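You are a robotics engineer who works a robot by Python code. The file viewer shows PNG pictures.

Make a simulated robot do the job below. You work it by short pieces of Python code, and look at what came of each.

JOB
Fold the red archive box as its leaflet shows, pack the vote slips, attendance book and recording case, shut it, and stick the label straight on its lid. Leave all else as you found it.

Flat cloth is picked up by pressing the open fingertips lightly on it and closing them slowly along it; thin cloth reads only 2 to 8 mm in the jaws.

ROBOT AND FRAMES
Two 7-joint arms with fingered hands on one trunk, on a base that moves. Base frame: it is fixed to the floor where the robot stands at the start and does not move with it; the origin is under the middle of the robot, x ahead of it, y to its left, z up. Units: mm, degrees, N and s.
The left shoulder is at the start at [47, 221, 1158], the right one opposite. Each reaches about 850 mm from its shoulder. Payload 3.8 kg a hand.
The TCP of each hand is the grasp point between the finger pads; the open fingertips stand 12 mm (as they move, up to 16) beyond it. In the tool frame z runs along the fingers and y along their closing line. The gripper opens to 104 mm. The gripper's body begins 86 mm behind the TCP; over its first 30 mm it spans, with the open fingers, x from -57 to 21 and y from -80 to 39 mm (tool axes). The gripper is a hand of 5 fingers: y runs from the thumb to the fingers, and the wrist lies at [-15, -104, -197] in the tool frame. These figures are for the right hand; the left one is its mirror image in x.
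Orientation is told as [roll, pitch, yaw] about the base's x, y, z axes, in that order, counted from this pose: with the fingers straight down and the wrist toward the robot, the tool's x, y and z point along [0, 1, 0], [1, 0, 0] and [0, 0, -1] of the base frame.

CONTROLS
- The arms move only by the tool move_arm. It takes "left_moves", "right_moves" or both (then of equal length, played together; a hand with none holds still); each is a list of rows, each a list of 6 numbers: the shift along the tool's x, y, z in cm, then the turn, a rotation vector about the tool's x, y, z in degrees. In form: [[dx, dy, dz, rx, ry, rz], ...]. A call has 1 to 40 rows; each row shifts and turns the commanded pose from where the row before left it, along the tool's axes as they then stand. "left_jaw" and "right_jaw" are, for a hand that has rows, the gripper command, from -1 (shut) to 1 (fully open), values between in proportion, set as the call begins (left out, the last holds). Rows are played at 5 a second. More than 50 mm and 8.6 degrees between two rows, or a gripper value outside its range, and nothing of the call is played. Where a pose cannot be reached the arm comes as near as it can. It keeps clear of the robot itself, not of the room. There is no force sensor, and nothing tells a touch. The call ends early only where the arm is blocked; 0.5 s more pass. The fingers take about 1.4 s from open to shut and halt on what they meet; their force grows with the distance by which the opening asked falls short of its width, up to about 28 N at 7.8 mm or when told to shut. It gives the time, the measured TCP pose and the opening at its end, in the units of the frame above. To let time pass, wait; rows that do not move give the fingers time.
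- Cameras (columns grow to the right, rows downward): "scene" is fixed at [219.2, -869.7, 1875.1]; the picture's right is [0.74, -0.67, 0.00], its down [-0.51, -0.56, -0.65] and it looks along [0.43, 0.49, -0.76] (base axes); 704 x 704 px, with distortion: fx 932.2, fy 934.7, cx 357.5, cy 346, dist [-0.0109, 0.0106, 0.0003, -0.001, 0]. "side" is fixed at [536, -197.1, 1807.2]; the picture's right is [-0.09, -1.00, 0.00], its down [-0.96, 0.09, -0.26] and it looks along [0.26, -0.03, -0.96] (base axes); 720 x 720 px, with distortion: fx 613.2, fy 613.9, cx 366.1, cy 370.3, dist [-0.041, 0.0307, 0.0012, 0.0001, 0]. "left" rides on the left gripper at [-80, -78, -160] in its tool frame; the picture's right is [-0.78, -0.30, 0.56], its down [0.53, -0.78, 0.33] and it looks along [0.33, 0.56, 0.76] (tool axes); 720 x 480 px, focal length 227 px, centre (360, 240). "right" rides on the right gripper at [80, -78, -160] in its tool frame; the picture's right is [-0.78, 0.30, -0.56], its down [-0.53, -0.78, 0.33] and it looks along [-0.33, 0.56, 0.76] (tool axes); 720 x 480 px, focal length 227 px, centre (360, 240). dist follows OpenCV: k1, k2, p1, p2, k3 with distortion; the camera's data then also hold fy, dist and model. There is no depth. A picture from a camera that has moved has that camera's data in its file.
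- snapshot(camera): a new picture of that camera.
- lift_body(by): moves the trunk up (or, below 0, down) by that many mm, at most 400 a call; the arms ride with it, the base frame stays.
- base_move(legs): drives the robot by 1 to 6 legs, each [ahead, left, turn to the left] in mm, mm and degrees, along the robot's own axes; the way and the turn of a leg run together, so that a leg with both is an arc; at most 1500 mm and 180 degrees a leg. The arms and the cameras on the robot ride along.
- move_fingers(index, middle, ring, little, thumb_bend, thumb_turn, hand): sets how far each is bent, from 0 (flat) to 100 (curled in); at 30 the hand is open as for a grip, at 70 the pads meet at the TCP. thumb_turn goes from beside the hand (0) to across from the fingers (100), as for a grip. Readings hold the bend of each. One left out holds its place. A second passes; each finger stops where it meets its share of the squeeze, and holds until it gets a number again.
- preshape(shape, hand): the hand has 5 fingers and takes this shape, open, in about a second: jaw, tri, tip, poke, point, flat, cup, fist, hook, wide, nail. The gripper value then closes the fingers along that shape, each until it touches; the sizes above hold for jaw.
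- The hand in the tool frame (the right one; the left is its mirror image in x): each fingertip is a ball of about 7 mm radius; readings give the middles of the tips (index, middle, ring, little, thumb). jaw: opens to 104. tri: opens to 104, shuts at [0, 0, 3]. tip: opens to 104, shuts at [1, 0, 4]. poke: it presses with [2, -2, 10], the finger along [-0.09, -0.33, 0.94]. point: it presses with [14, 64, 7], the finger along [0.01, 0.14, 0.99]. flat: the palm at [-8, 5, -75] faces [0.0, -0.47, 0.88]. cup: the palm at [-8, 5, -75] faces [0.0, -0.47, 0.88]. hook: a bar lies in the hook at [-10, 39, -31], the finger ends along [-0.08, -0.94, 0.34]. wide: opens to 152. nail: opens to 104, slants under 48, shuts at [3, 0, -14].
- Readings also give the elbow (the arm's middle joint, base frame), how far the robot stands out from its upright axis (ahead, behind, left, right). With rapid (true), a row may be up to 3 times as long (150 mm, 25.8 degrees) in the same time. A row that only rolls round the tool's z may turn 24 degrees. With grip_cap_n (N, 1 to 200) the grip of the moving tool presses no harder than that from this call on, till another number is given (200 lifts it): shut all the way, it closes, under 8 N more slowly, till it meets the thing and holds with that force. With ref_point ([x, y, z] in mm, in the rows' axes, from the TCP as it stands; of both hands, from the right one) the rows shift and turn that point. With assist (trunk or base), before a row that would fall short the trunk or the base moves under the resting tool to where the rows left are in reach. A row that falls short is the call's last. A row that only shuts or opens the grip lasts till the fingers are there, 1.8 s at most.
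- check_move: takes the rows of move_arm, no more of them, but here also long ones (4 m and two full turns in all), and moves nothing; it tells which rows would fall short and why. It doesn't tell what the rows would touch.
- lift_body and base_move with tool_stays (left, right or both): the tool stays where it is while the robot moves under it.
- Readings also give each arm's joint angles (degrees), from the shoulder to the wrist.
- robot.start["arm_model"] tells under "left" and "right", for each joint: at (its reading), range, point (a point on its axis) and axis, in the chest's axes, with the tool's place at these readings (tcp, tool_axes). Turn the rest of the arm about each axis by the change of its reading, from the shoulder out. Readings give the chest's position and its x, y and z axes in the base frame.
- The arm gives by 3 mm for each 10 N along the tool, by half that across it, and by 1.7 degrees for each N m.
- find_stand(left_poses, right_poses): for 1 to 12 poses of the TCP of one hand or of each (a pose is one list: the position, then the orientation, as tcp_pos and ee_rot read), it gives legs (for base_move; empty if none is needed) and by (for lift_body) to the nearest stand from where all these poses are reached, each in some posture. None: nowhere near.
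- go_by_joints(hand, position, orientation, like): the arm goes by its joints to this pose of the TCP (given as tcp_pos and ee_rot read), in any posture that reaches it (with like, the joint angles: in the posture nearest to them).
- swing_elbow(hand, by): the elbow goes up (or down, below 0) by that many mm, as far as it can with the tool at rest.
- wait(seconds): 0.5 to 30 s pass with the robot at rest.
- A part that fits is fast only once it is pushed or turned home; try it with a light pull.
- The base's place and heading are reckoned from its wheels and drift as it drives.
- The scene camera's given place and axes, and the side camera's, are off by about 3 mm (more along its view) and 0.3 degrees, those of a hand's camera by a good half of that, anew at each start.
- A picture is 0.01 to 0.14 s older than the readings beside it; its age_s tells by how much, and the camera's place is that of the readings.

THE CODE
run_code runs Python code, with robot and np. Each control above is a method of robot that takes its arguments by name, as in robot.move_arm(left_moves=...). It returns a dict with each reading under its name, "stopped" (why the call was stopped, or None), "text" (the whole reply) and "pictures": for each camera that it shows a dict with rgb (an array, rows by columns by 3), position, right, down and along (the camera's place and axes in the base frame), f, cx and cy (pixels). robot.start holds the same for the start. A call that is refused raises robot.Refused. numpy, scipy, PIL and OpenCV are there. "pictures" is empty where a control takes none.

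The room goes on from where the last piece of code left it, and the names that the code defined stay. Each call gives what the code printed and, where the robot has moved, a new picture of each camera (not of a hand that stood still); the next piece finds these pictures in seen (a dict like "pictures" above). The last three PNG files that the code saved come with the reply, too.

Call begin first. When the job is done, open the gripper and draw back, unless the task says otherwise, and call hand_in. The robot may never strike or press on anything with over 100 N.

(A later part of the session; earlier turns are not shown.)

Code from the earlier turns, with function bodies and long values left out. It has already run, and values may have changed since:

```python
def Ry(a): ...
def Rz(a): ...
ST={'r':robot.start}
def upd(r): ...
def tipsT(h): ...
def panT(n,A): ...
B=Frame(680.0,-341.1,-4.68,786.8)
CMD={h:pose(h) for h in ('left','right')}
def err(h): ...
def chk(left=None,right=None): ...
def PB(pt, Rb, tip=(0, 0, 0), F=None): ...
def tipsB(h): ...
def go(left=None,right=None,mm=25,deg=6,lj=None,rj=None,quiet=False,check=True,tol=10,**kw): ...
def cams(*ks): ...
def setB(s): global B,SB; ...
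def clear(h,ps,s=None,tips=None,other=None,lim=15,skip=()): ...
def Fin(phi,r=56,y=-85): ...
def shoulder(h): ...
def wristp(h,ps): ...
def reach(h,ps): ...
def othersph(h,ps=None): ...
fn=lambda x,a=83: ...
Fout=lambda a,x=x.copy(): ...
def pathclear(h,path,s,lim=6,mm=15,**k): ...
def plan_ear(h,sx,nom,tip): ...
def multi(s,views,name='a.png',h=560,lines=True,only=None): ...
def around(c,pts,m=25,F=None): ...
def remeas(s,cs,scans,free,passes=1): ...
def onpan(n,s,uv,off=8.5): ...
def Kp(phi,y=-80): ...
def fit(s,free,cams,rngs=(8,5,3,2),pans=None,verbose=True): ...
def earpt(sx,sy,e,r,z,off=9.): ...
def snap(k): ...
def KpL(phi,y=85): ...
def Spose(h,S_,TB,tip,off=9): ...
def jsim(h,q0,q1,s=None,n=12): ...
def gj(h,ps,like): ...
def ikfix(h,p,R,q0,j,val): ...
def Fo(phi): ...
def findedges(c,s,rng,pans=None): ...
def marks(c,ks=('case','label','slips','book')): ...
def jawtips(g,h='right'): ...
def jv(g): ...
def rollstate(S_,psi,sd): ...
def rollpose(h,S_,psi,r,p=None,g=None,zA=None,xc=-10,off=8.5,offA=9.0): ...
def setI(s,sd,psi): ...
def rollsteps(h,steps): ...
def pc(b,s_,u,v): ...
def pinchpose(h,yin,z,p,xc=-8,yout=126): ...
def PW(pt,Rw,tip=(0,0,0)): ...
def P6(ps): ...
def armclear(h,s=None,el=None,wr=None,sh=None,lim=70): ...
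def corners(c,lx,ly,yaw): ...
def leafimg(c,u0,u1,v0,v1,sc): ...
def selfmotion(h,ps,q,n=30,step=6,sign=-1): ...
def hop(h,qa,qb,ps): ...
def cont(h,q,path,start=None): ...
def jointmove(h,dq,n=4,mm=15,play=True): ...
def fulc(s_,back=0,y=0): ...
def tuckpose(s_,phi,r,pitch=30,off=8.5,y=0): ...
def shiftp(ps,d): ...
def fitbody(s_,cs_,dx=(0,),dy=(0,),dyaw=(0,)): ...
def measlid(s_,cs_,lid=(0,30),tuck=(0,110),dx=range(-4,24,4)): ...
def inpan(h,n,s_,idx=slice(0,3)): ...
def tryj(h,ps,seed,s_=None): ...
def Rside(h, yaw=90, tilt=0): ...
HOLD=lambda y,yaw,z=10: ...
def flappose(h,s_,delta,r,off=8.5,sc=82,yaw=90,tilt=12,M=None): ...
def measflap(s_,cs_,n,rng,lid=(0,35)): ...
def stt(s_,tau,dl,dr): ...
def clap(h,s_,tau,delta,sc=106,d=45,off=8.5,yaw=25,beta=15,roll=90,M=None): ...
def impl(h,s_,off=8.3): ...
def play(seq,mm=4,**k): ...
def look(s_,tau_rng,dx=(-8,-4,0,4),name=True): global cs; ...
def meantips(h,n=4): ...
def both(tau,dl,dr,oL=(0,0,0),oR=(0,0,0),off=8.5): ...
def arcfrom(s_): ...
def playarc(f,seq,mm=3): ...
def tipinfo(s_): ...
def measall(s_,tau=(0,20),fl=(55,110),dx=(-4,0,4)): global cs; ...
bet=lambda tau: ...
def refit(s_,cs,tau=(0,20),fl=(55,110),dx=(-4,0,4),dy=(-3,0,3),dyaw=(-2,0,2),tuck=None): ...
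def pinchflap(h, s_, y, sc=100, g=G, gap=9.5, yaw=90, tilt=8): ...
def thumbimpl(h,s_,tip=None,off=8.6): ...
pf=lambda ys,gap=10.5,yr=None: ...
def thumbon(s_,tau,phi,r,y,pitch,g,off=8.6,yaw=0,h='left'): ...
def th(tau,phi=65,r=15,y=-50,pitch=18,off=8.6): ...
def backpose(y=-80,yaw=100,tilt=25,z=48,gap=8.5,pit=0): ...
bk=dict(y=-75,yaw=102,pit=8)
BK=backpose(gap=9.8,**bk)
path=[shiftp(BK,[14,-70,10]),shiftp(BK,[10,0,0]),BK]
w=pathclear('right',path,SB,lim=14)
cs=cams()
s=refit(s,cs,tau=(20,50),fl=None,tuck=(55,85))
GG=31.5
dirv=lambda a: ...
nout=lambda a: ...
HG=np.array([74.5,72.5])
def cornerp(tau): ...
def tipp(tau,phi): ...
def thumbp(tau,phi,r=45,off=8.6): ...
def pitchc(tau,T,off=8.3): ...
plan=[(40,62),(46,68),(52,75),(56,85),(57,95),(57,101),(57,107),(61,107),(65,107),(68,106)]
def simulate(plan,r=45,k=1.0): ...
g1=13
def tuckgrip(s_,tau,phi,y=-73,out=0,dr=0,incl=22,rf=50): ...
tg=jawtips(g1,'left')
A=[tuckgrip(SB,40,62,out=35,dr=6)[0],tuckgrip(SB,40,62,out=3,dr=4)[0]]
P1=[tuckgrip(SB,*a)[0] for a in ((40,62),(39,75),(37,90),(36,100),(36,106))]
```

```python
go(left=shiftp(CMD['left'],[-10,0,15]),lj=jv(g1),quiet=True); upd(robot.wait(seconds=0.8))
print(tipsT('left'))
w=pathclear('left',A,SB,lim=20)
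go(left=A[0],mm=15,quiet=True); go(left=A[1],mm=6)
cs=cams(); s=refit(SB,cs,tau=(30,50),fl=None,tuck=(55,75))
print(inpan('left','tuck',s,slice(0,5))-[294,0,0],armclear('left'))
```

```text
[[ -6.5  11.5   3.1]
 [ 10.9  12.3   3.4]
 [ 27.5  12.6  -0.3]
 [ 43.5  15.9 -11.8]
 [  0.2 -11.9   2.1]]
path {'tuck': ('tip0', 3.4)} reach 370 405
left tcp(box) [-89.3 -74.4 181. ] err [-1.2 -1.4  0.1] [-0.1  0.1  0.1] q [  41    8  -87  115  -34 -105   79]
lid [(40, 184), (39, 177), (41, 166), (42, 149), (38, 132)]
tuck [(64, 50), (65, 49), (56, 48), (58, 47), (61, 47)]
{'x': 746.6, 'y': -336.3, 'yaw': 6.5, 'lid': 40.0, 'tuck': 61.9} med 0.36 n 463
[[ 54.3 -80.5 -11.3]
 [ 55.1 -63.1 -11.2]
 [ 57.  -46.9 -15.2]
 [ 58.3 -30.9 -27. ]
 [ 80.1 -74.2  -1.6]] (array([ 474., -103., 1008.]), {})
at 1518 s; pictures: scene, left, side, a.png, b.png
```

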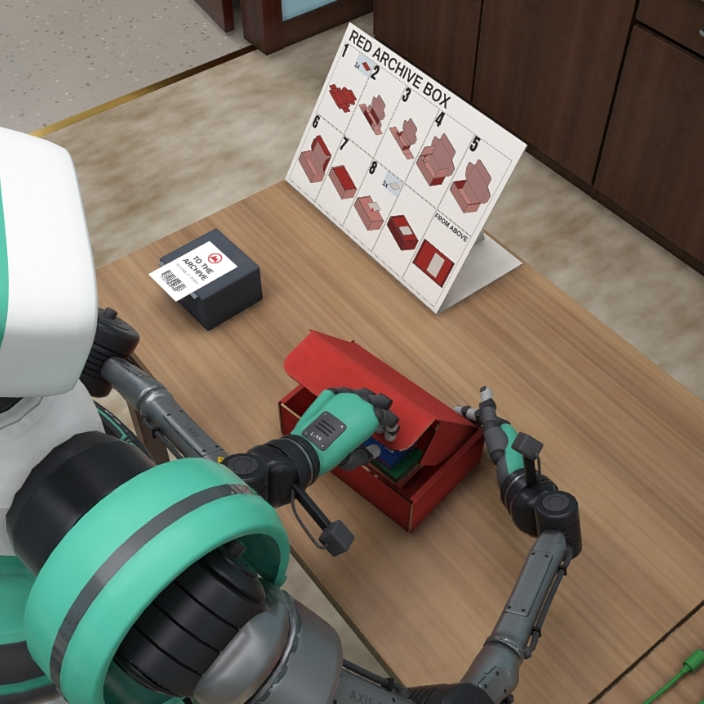

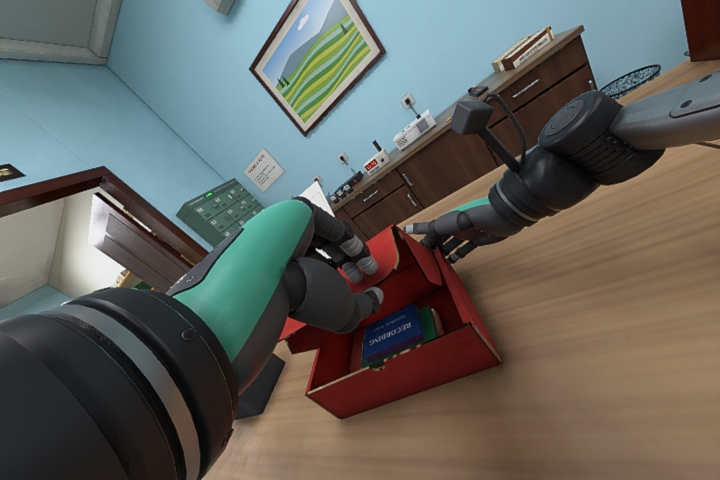

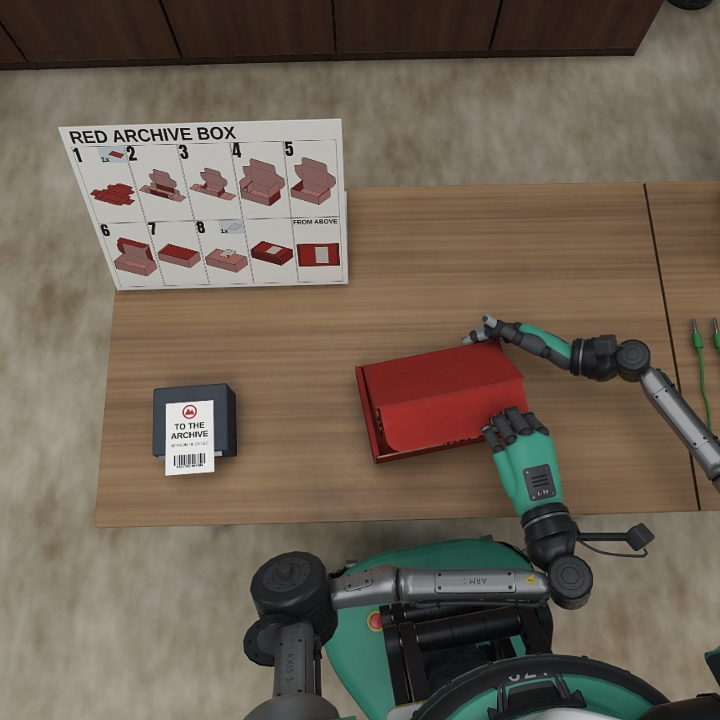

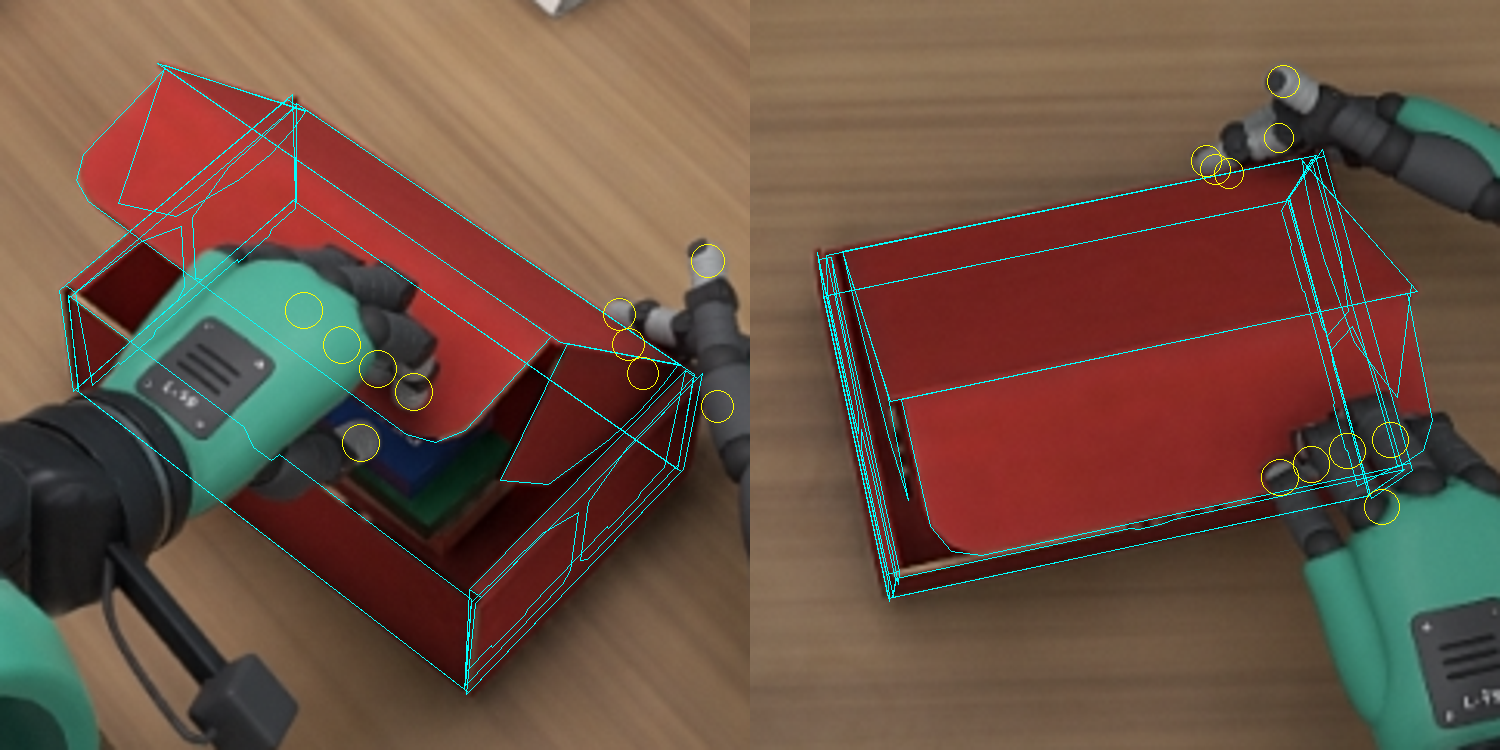

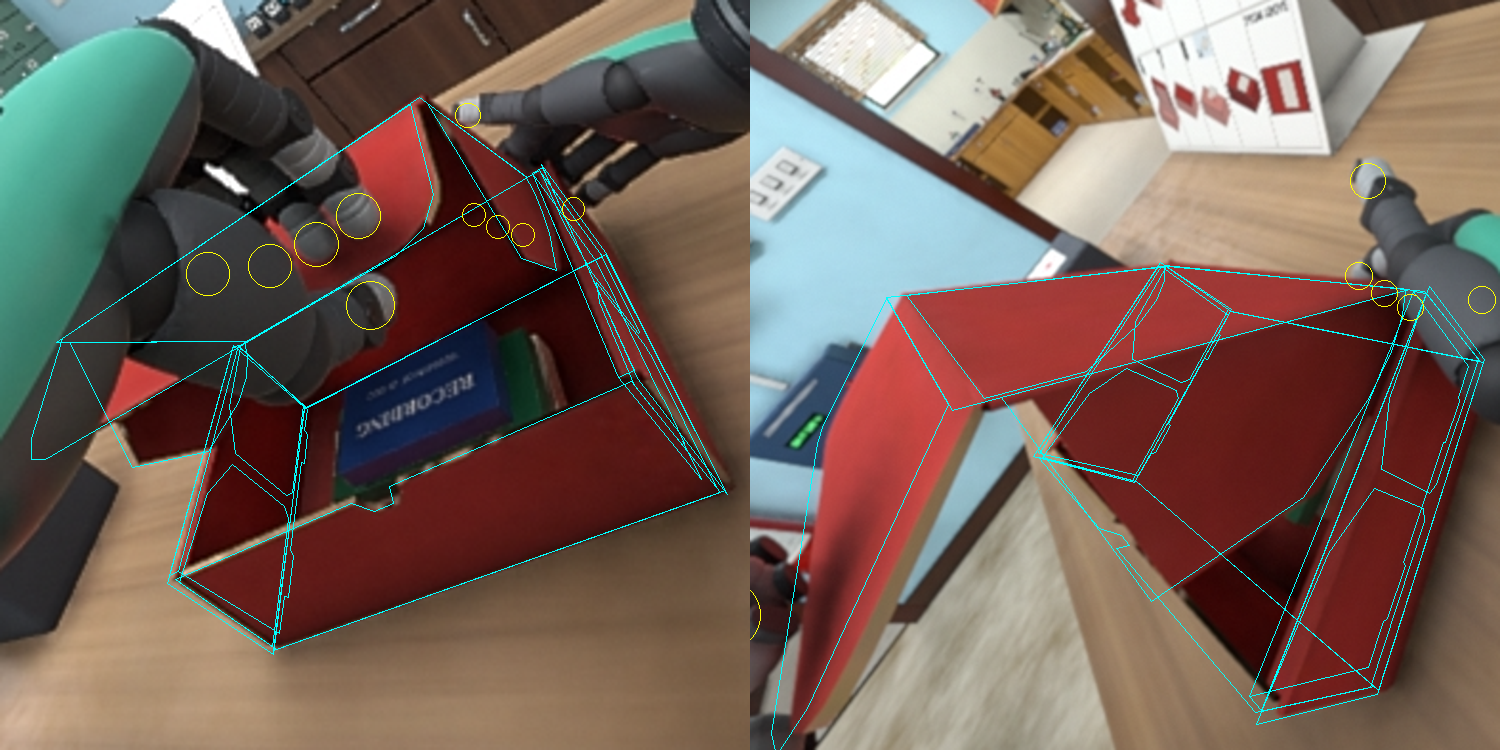

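```python
g1=12
TG=lambda tau,phi,incl,**k: tuckgrip(SB,tau,phi,incl=incl,rf=52,**k)[0]
go(left=[TG(40,62,29,out=2,dr=3),TG(40,63,29,dr=0.5),TG(39,74,29),TG(37,86,29)],mm=4,deg=3)
cs=cams(); s=refit(s,cs,tau=(28,60),fl=None,tuck=(60,100))
print(inpan('left','tuck',s,slice(0,5))-[294,0,0],armclear('left'),tipsB('right')[:3],err('right'))
```

```text
left tcp(box) [-73.8 -75.7 161.1] err [-2.7 -2.7  1.3] [ 0.  -0.5  0.1] q [ 36   8 -96  98 -68 -98  92]
lid [(39, 181), (38, 180), (40, 160), (41, 143), (37, 137)]
tuck [(85, 49), (84, 49), (82, 45), (76, 45), (78, 45)]
{'x': 747.5, 'y': -336.2, 'yaw': 6.7, 'lid': 39.0, 'tuck': 77.6} med 0.35 n 432
[[ 51.  -81.   -7. ]
 [ 48.2 -64.7  -8.1]
 [ 54.3 -49.1  -7.1]
 [ 60.3 -32.4 -18.9]
 [ 71.3 -75.5   6.3]] (array([ 446., -103.,  988.]), {}) [[ 85.2 -67.7  62.5]
 [ 84.1 -75.   47.1]
 [ 85.3 -83.8  32.9]] (array([ 0.2,  0.2, -0.7]), array([-0.1, -0. , -0.1]))
at 1521 s; pictures: scene, left, side, a.png, b.png
```

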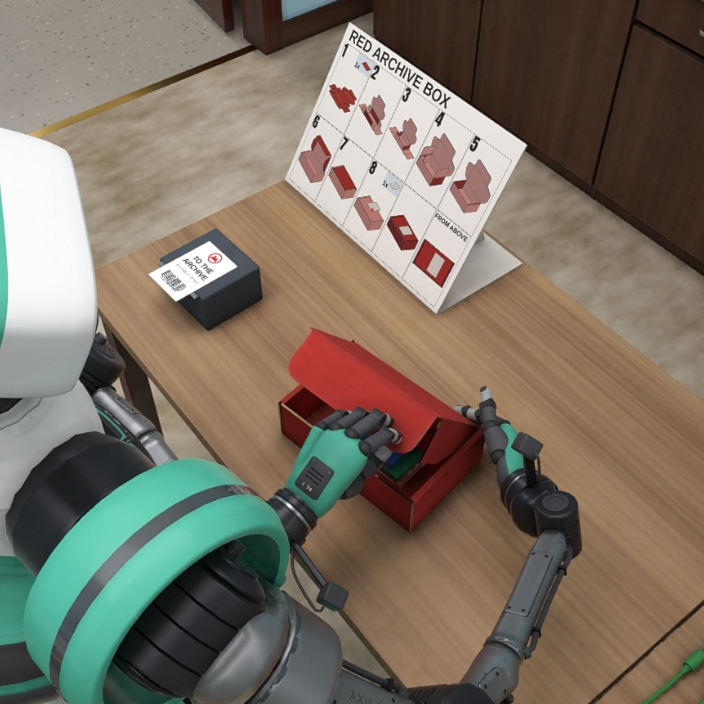

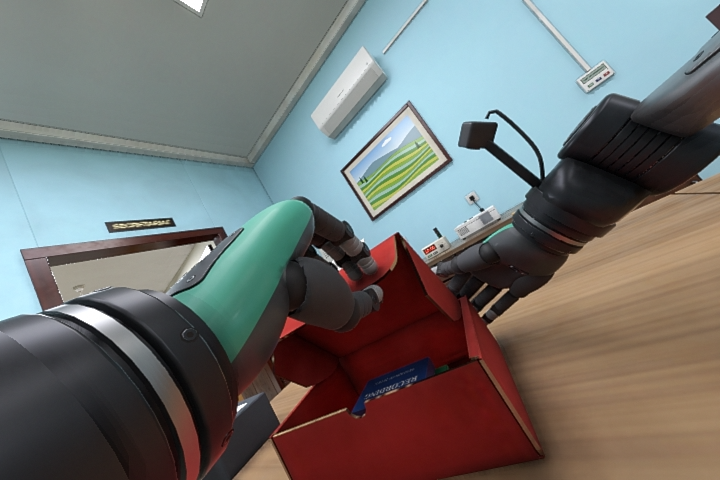

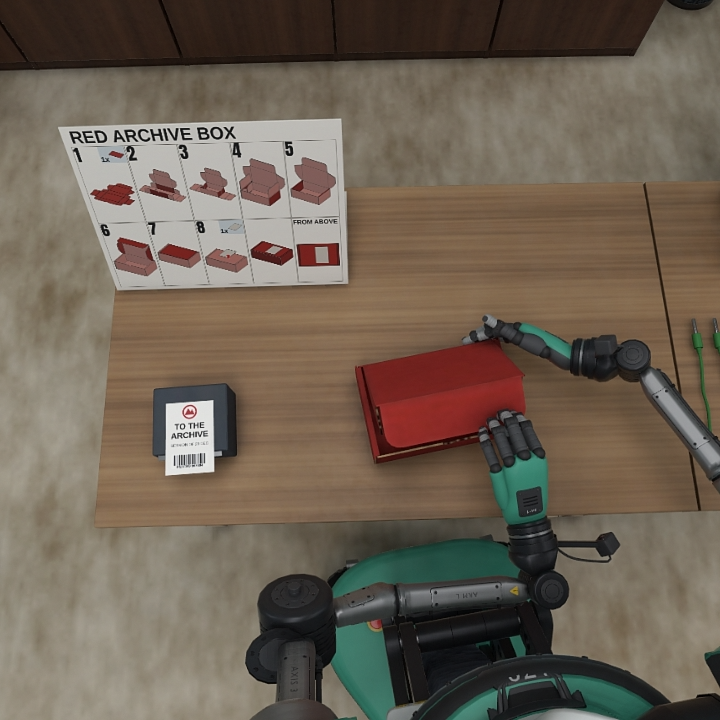

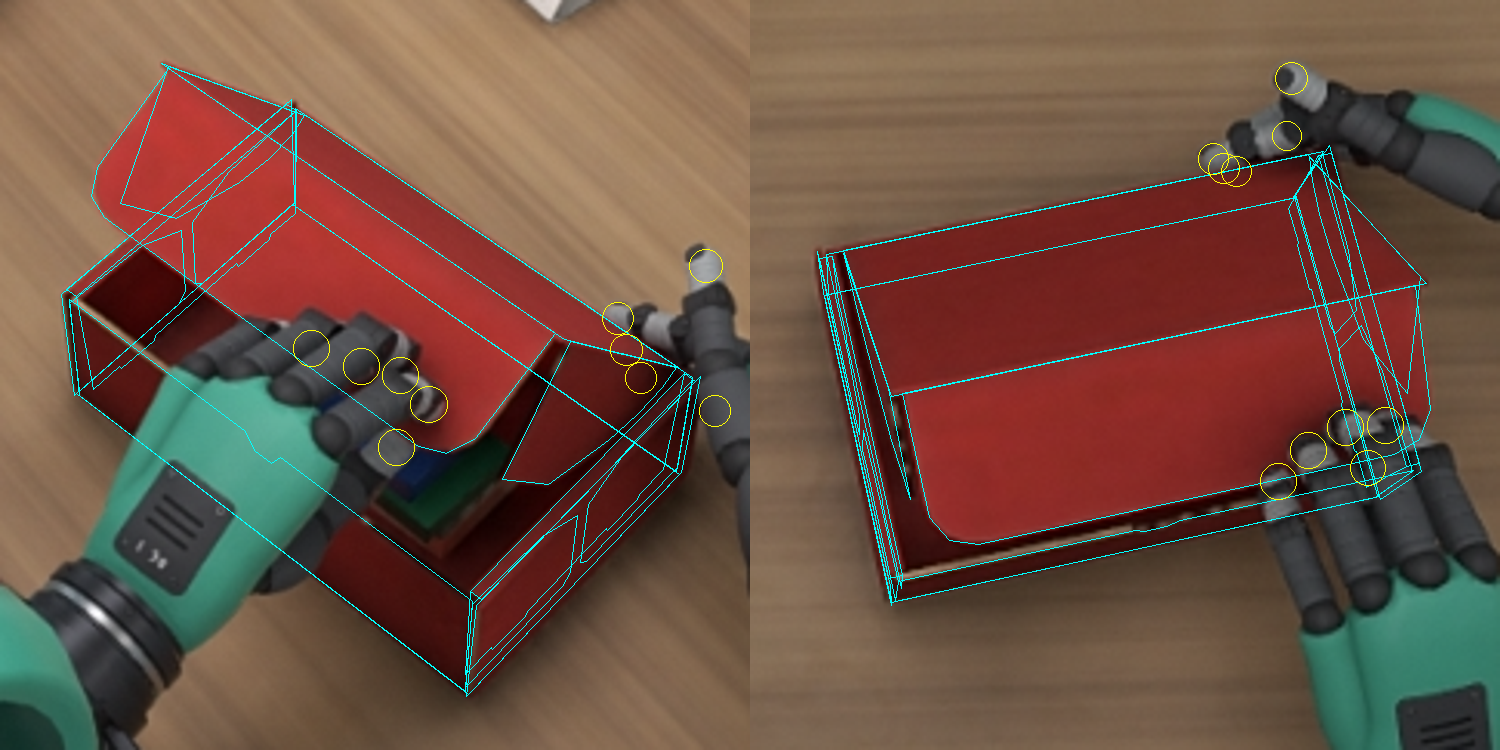

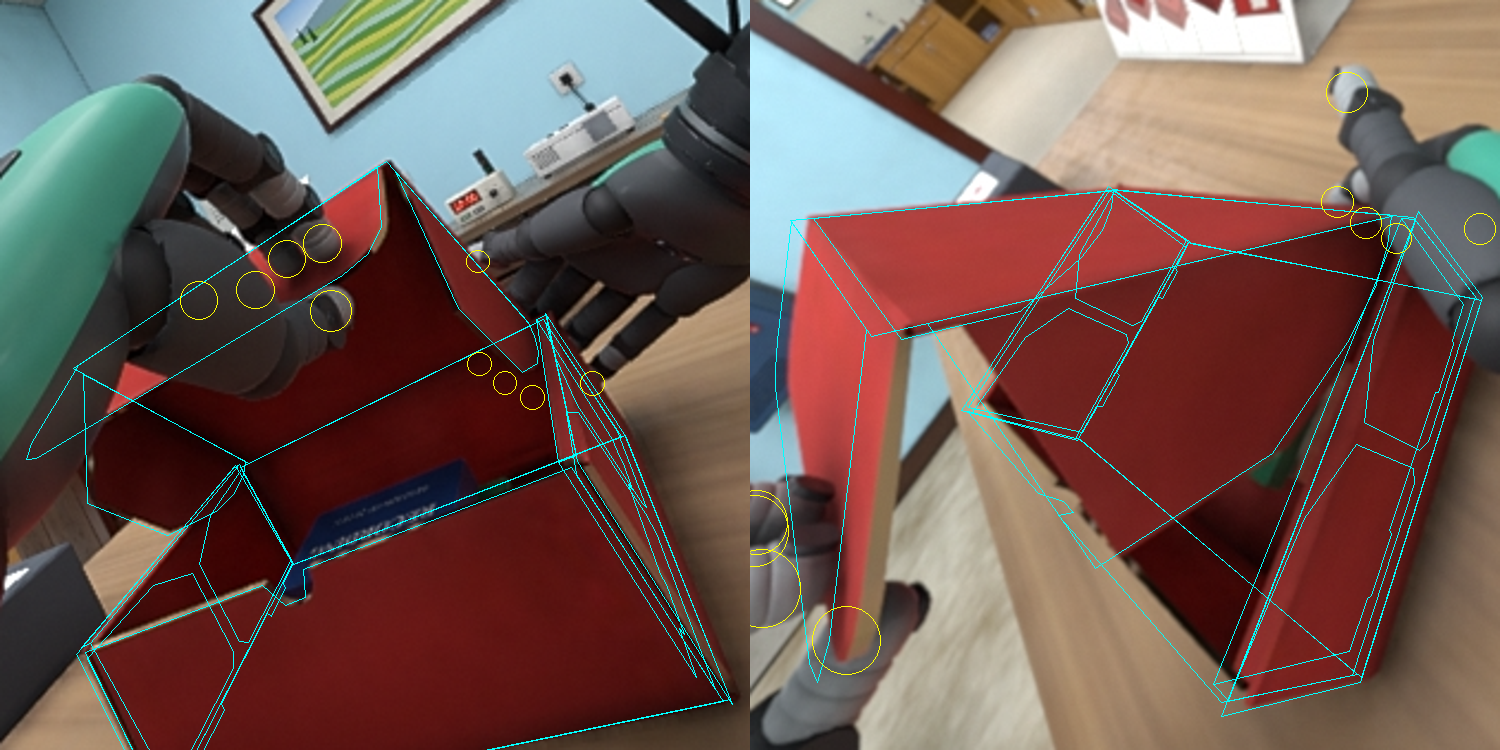

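```python
P=[TG(36,98,25,dr=1),TG(35,110,20,dr=1.5)]
pathclear('left',P,dict(s,lid=36,tuck=110),lim=25)
go(left=P,mm=4,deg=3)
cs=cams(); s=refit(s,cs,tau=(28,60),fl=None,tuck=(80,115))
print(inpan('left','tuck',s,slice(0,5))-[294,0,0],armclear('left'),tipsB('right')[:3],err('right'))
```

```text
path {'tuck': ('tip4', 1.5), 'dR': ('tip0', 24.7)} reach 466 505
left tcp(box) [-56.7 -74.2 144.7] err [-2.5 -1.2  1.4] [ 0.2 -0.5  0.4] q [ 34   6 -97  83 -80 -97 103]
lid [(36, 171), (35, 166), (37, 154), (38, 143), (39, 126)]
tuck [(105, 37), (104, 36), (107, 35), (102, 34), (108, 33)]
{'x': 747.8, 'y': -336.0, 'yaw': 6.6, 'lid': 36.3, 'tuck': 102.5} med 0.45 n 401
[[ 52.8 -79.8  -6.2]
 [ 48.6 -62.9  -7.1]
 [ 56.1 -47.9  -7. ]
 [ 60.2 -31.3 -19.7]
 [ 74.9 -74.3   3.7]] (array([ 439., -118.,  988.]), {}) [[ 86.1 -68.4  62.6]
 [ 84.8 -72.7  49.6]
 [ 86.1 -84.5  33. ]] (array([ 1. , -0.4, -0.6]), array([-0.1, -0. , -0.2]))
at 1523 s; pictures: scene, left, side, a.png, b.png
```

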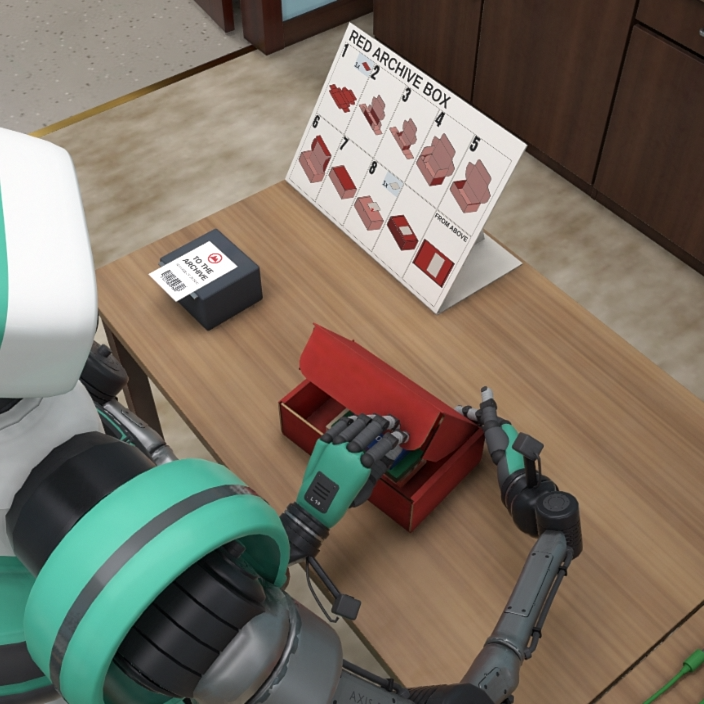

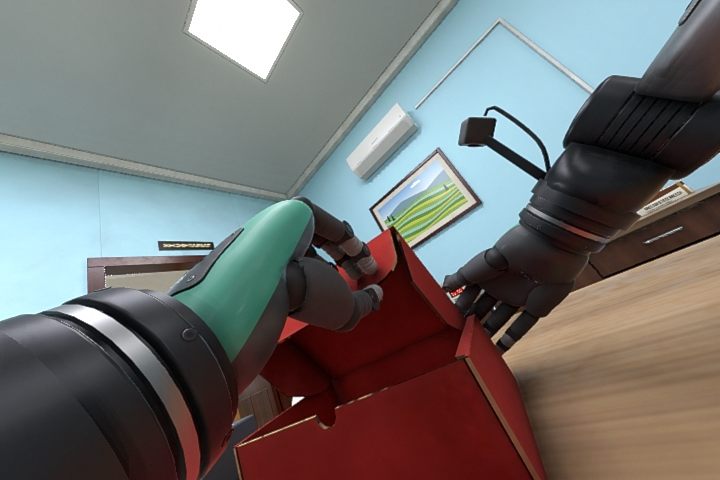

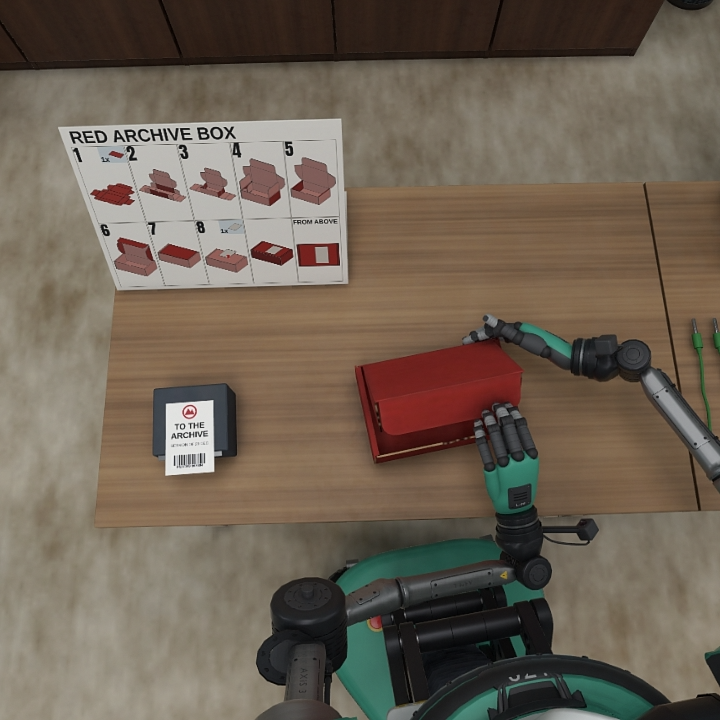

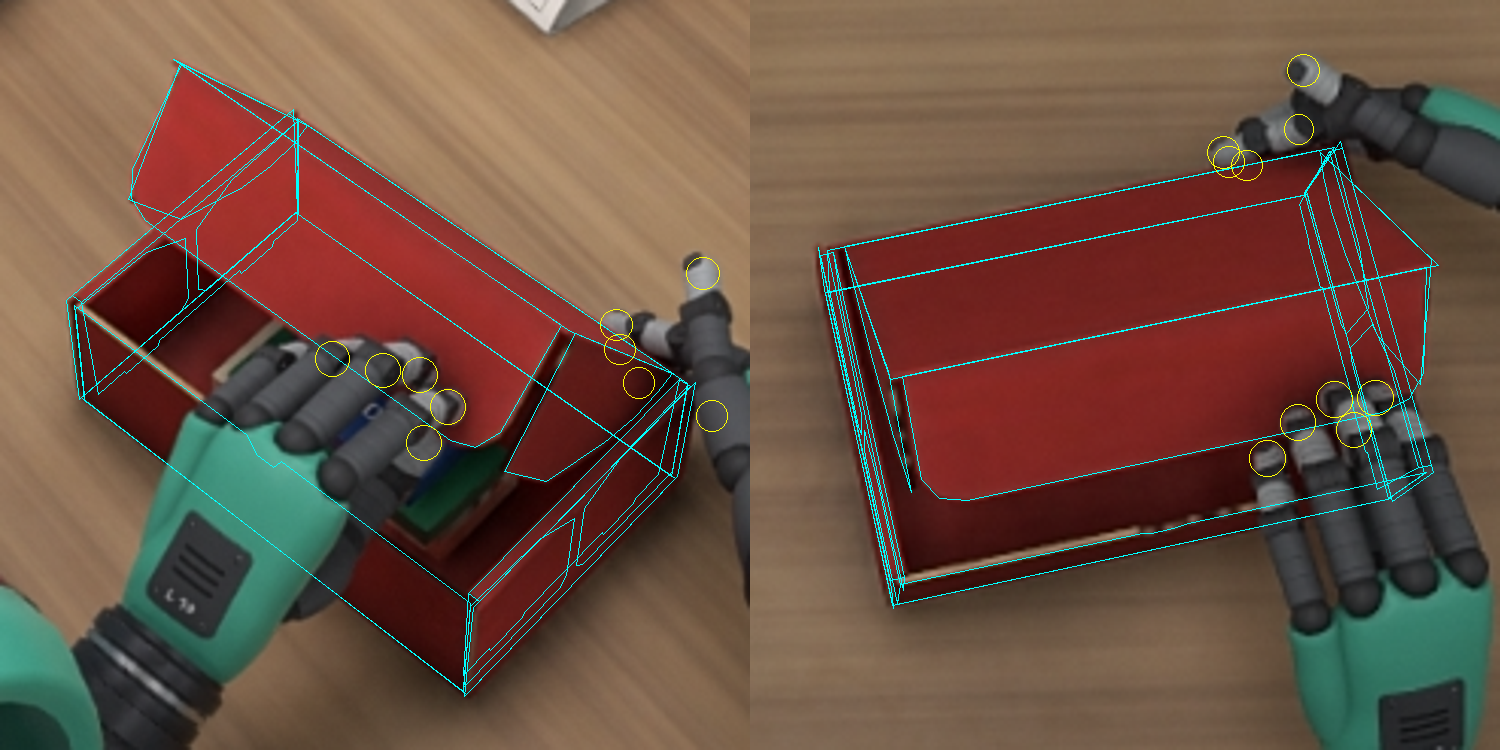

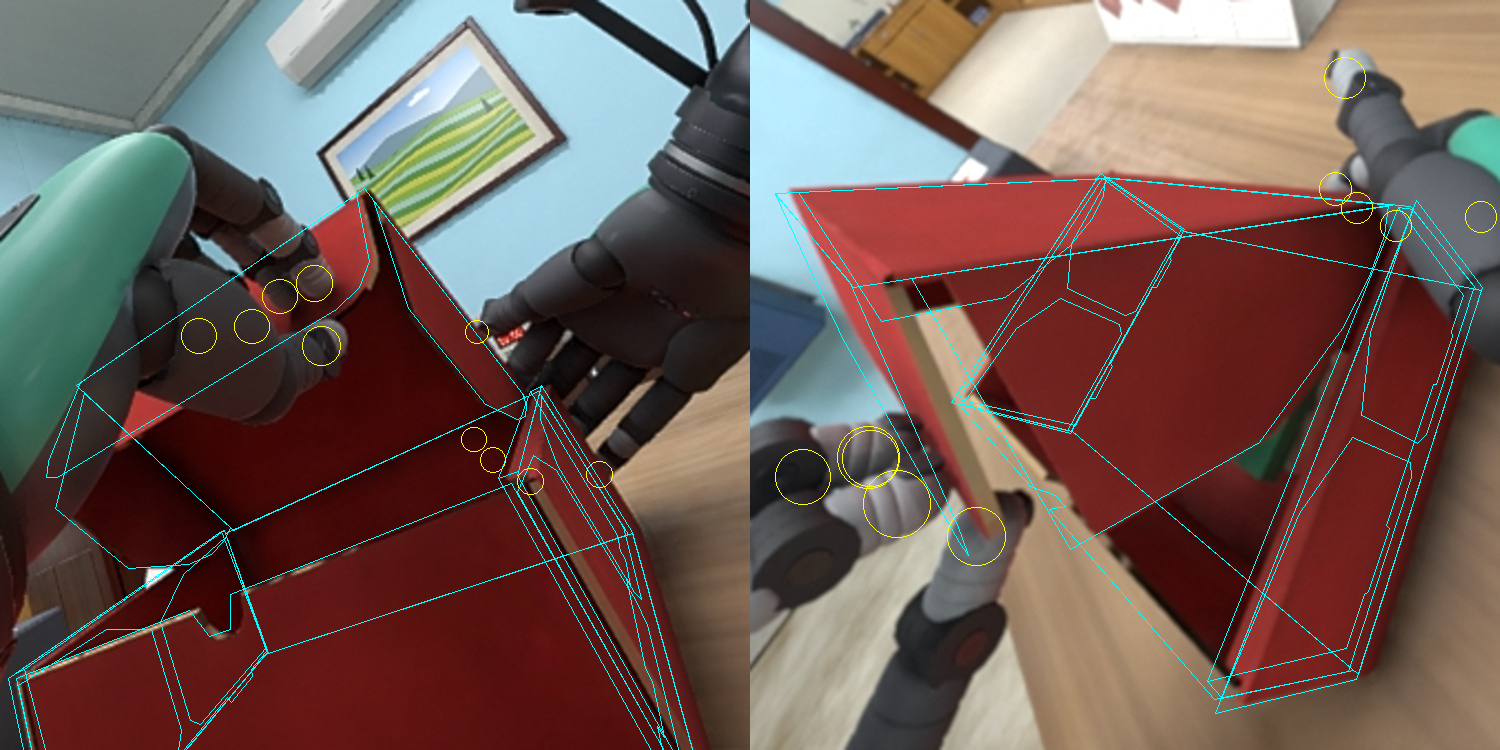

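```python
go(left=[TG(35,112,20,dr=1.5),TG(36,98,25,dr=1),TG(37,86,27,dr=1),TG(38,74,25,dr=3),TG(38,66,22,dr=6,out=4),TG(38,66,22,dr=8,out=30)],mm=5,deg=3.5)
cs=cams(); s=refit(s,cs,tau=(28,60),fl=None,tuck=(55,95))
print(tipsT('left'))
```

```text
left tcp(box) [-97.5 -73.8 205.3] err [-2.  -0.8 -1.8] [ 0.2 -0.3 -0.1] q [  29    5  -80  117  -46 -100   68]
lid [(38, 184), (37, 171), (39, 169), (40, 150), (41, 134)]
tuck [(74, 60), (76, 52), (68, 50), (79, 49), (67, 49)]
{'x': 746.1, 'y': -336.1, 'yaw': 6.1, 'lid': 38.3, 'tuck': 70.9} med 0.37 n 418
[[ -6.2  12.5   4.1]
 [ 11.1  14.    3.4]
 [ 27.   12.3   0.4]
 [ 43.2  16.1 -12.8]
 [  0.4 -14.7   2.4]]
at 1527 s; pictures: scene, left, side, a.png, b.png
```

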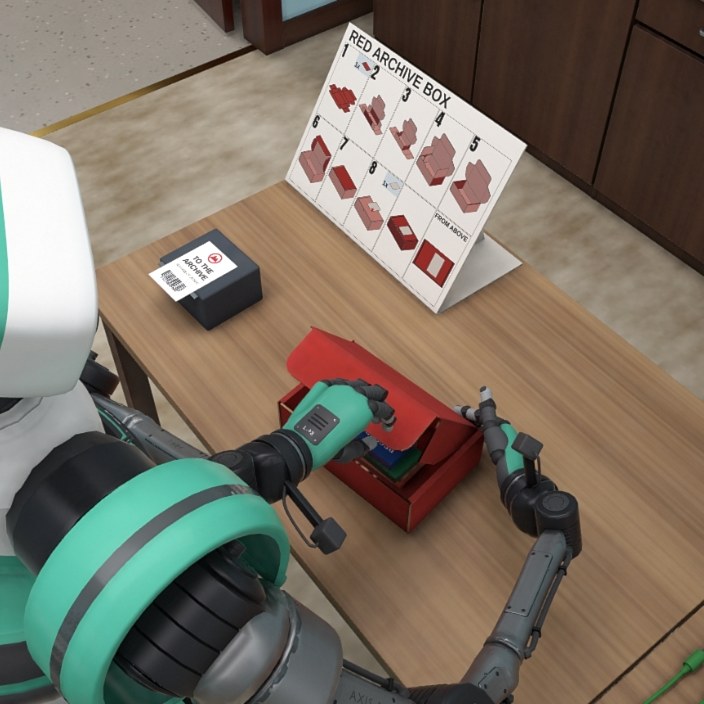

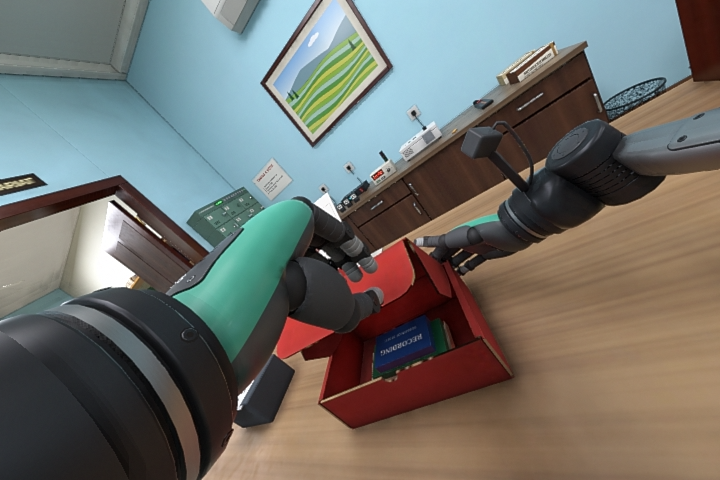

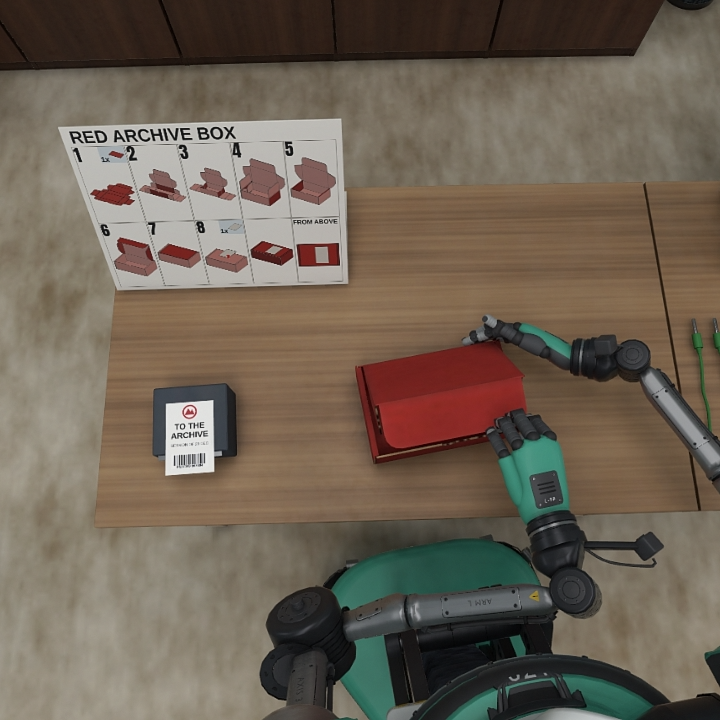

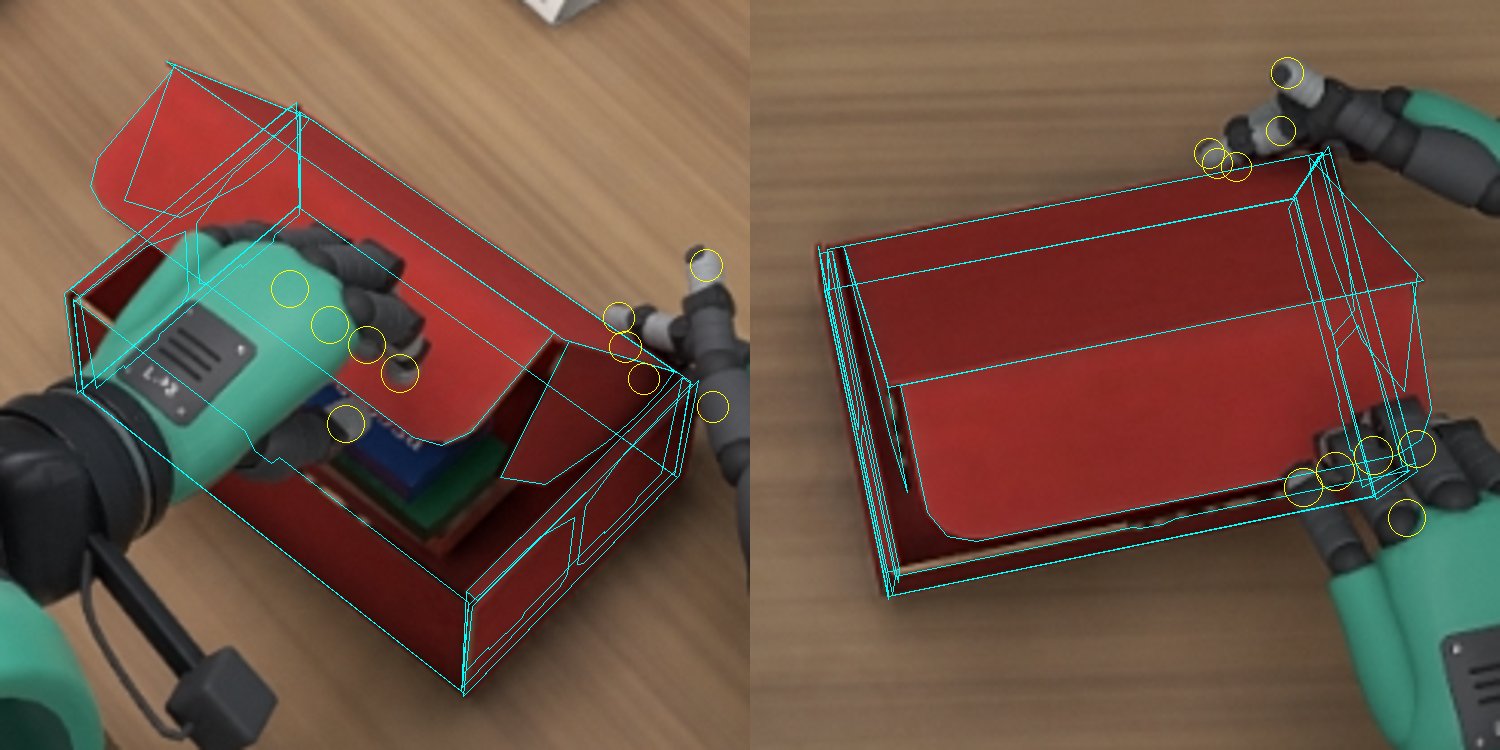

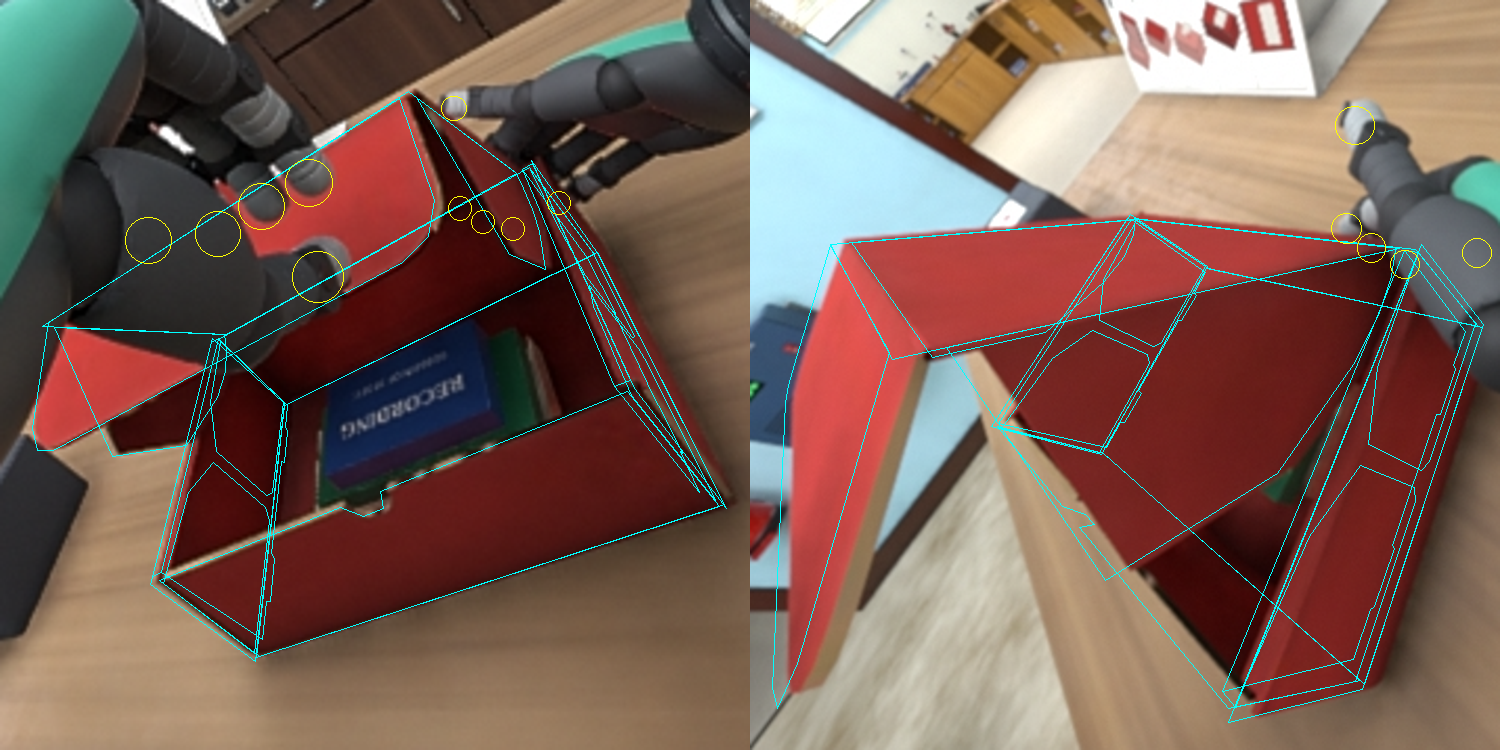

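```python
setB(s)
def simulate(plan,k=1.0,mu=0.,t0=36.5,p0_=66.5,verbose=True):
    tau,phi=38.3,71.; rr=plan[0][2]; N=0; minz=99
    fine=np.concatenate([np.linspace(a,b,7)[1:] for a,b in zip(plan[:-1],plan[1:])])
    E=lambda e: .5*e*e if abs(e)<37.5 else 37.5*abs(e)-.5*37.5**2
    for i,(th_,ph_,r) in enumerate(fine):
        T=thumbp(th_,ph_,r); pit=max(18,pitchc(th_,T)); Fg=T+2*GG*np.array([np.cos(np.radians(pit)),np.sin(np.radians(pit))])
        best=None
        for t in np.arange(30,80,.2):
            if (Fg-HG)@nout(t)<8.2: continue
            v=T-cornerp(t); L=np.linalg.norm(v)
            if L<12: continue
            a=np.degrees(np.arctan2(-v[0],v[1]))%360+np.degrees(np.arcsin(8.6/L)); p=max(a-t,p0_+4.5); r_=np.sqrt(L*L-8.6**2)
            en=E(t-t0)+4.5*abs(t-tau)+k*.95*(E(p-p0_)+4.5*abs(p-phi))+mu*N*abs(r_-rr)*57.3
            if best is None or en<best[0]: best=(en,t,p,r_)
        _,tau,phi,rr=best; t0=max(t0,tau-37.5); p0_=max(p0_,phi-37.5); N=k*.95*(phi-p0_+4.5)/rr
        tp=tipp(tau,phi)
        if tp[0]<-72.3: minz=min(minz,tp[1]-73.5)
        if verbose and i%6==5: print((int(th_),int(ph_),int(r)),'pitch',round(pit),'->',round(tau,1),round(phi),round(rr),'tip',np.round(tp),'thumb',np.round(T),'fing s',round((Fg-HG)@dirv(tau)))
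    return round(minz,1),round(tau),round(phi)
plan=[(38,71,56),(48,74,56),(55,80,56),(58,88,56),(58,96,56),(57,102,54),(57,106,48),(62,106,46),(68,106,46)]
print(simulate(plan))
for k in (0.8,1,1.25,1.5):
    print(k,[simulate(plan,k,mu,verbose=False) for mu in (0,.1,.2,.5)])
```

```text
Traceback (most recent call last):
  File "code221", line 22, in <module>
    print(simulate(plan))
          ~~~~~~~~^^^^^^
  File "code221", line 7, in simulate
    T=thumbp(th_,ph_,r); pit=max(18,pitchc(th_,T)); Fg=T+2*GG*np.array([np.cos(np.radians(pit)),np.sin(np.radians(pit))])
                                    ~~~~~~^^^^^^^
  File "code215", line 11, in pitchc
    return brentq(lambda p:(T+2*GG*np.array([np.cos(np.radians(p)),np.sin(np.radians(p))])-HG)@nout(tau)-off,-30,70)
ValueError: f(a) and f(b) must have different signs
at 1527 s; pictures: none, as the robot has not moved
```

```python
GG=35.5
def pitchc(tau,T,off=8.3):
    d=off-(T-HG)@nout(tau); return tau-np.degrees(np.arccos(min(1,d/(2*GG))))
print(simulate(plan))
for k in (0.8,1,1.25,1.5):
    print(k,[simulate(plan,k,mu,verbose=False) for mu in (0,.1,.2,.5)])
plan2=[(38,71,58),(50,74,58),(57,80,58),(61,88,58),(61,96,58),(59,102,56),(58,106,48),(62,106,46),(68,106,46)]
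for k in (0.8,1,1.25,1.5):
    print(k,[simulate(plan2,k,mu,verbose=False) for mu in (0,.1,.2,.5)])
```

```text
(48, 74, 56) pitch 18 -> 49.0 72 54 tip [-93. 135.] thumb [-87. 148.] fing s 135
(55, 80, 56) pitch 26 -> 56.2 78 53 tip [-95. 108.] thumb [-92. 123.] fing s 130
(58, 88, 56) pitch 32 -> 59.2 87 53 tip [-89.  93.] thumb [-89. 109.] fing s 127
(58, 96, 56) pitch 34 -> 59.2 95 53 tip [-80.  88.] thumb [-82. 104.] fing s 121
(57, 102, 54) pitch 29 -> 57.4 102 53 tip [-73.  90.] thumb [-76. 105.] fing s 111
(57, 106, 48) pitch 20 -> 57.0 106 48 tip [-68.  89.] thumb [-71. 109.] fing s 99
(62, 106, 46) pitch 23 -> 62.0 106 46 tip [-69.  77.] thumb [-73.  98.] fing s 98
(68, 106, 46) pitch 29 -> 68.0 106 46 tip [-69.  62.] thumb [-75.  83.] fing s 98
(np.float64(13.0), 68, 106)
0.8 [(np.float64(16.7), 68, 106), (np.float64(17.2), 68, 106), (np.float64(17.2), 68, 106), (np.float64(17.2), 68, 106)]
1 [(np.float64(13.0), 68, 106), (np.float64(14.8), 68, 106), (np.float64(15.3), 68, 106), (np.float64(16.2), 68, 106)]
1.25 [(np.float64(-26.1), 68, 106), (np.float64(11.0), 68, 106), (np.float64(13.4), 68, 106), (np.float64(13.4), 68, 106)]
1.5 [(np.float64(-26.1), 68, 106), (np.float64(-26.3), 68, 106), (np.float64(11.0), 68, 106), (np.float64(13.4), 68, 106)]
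0.8 [(np.float64(9.5), 68, 106), (np.float64(9.5), 68, 106), (np.float64(9.5), 68, 106), (np.float64(9.5), 68, 106)]
1 [(np.float64(8.5), 68, 106), (np.float64(8.1), 68, 106), (np.float64(9.0), 68, 106), (np.float64(9.5), 68, 106)]
1.25 [(np.float64(-9.6), 68, 106), (np.float64(4.8), 68, 106), (np.float64(7.1), 68, 106), (np.float64(9.5), 68, 106)]
1.5 [(np.float64(-34.2), 68, 106), (np.float64(-1.9), 68, 106), (np.float64(3.8), 68, 106), (np.float64(9.0), 68, 106)]
at 1527 s; pictures: none, as the robot has not moved
```

```python
def VP(tau,phi,r,off=8.8,y=-73,dp=0,pit=None):
    T=thumbp(tau,phi,r,off); p=(max(18,pitchc(tau,T))+dp) if pit is None else pit
    return PB([T[0],y,T[1]],Ry(-p),[0,-36,3])
a0=VP(38.3,71,56,off=45); a1=VP(38.3,71,56,off=13)
go(left=shiftp(CMD['left'],[-5,0,25]),quiet=True,mm=12)
go(left=CMD['left'],lj=jv(35),quiet=True); upd(robot.wait(seconds=0.8)); print(tipsT('left'))
w=pathclear('left',[a0,a1],SB,lim=20); assert min(v[1] for v in w.values())>1
for p_ in plan:
    ps=VP(*p_); print(p_,round(reach('left',ps)),clear('left',ps,dict(SB,lid=p_[0],tuck=p_[1]),lim=10))
print(cont('left',ST['r']['left_joint angles'],[a0,a1]),cont('left',ST['r']['left_joint angles'],[a0,a1]+[VP(*p_) for p_ in plan]))
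chk(left=[a0,a1]+[VP(*p_) for p_ in plan])
```

```text
[[ -5.8  34.9   3.3]
 [ 11.7  35.5   4. ]
 [ 27.1  34.8  -0.1]
 [ 43.4  37.8 -12.8]
 [  0.1 -35.7   2.8]]
path {'lid': ('tip0', 10.7), 'tuck': ('tip4', 4.8)} reach 366 401
(38, 71, 56) 403 {'lid': ('tip0', 8.8), 'tuck': ('tip4', 0.7)}
(48, 74, 56) 403 {'lid': ('tip0', 2.0), 'tuck': ('tip4', 0.6)}
(55, 80, 56) 407 {'lid': ('tip0', 0.3), 'tuck': ('tip4', 0.6)}
(58, 88, 56) 417 {'lid': ('tip0', 0.3), 'tuck': ('tip4', 0.6)}
(58, 96, 56) 423 {'lid': ('tip0', 0.3), 'tuck': ('tip4', 0.5)}
(57, 102, 54) 423 {'lid': ('tip0', 0.3), 'tuck': ('tip4', 0.5)}
(57, 106, 48) 425 {'lid': ('tip0', 0.2), 'tuck': ('tip4', 0.4)}
(62, 106, 46) 428 {'lid': ('tip0', 0.2), 'tuck': ('tip4', 0.4)}
(68, 106, 46) 435 {'F': ('tip4', 1.8), 'lid': ('tip0', 0.2), 'tuck': ('tip4', 0.4)}
(array([ 30.7,   0. , -62.2, 111.2, -25.1, -98. ,  57.1]), np.float64(0.003100124039068951)) (array([ 25.7,   7.3, -73.3, 102.6, -39.8, -84.6,  74.9]), np.float64(0.01514308894979628))
every row is in reach
left fingertips at the last pose, as now bent (base frame): [[741.0, -416.0, 900.0], [739.0, -399.0, 900.0], [735.0, -384.0, 903.0], [730.0, -368.0, 915.0], [678.0, -417.0, 867.0]]
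at 1530 s; pictures: scene, left, side
```

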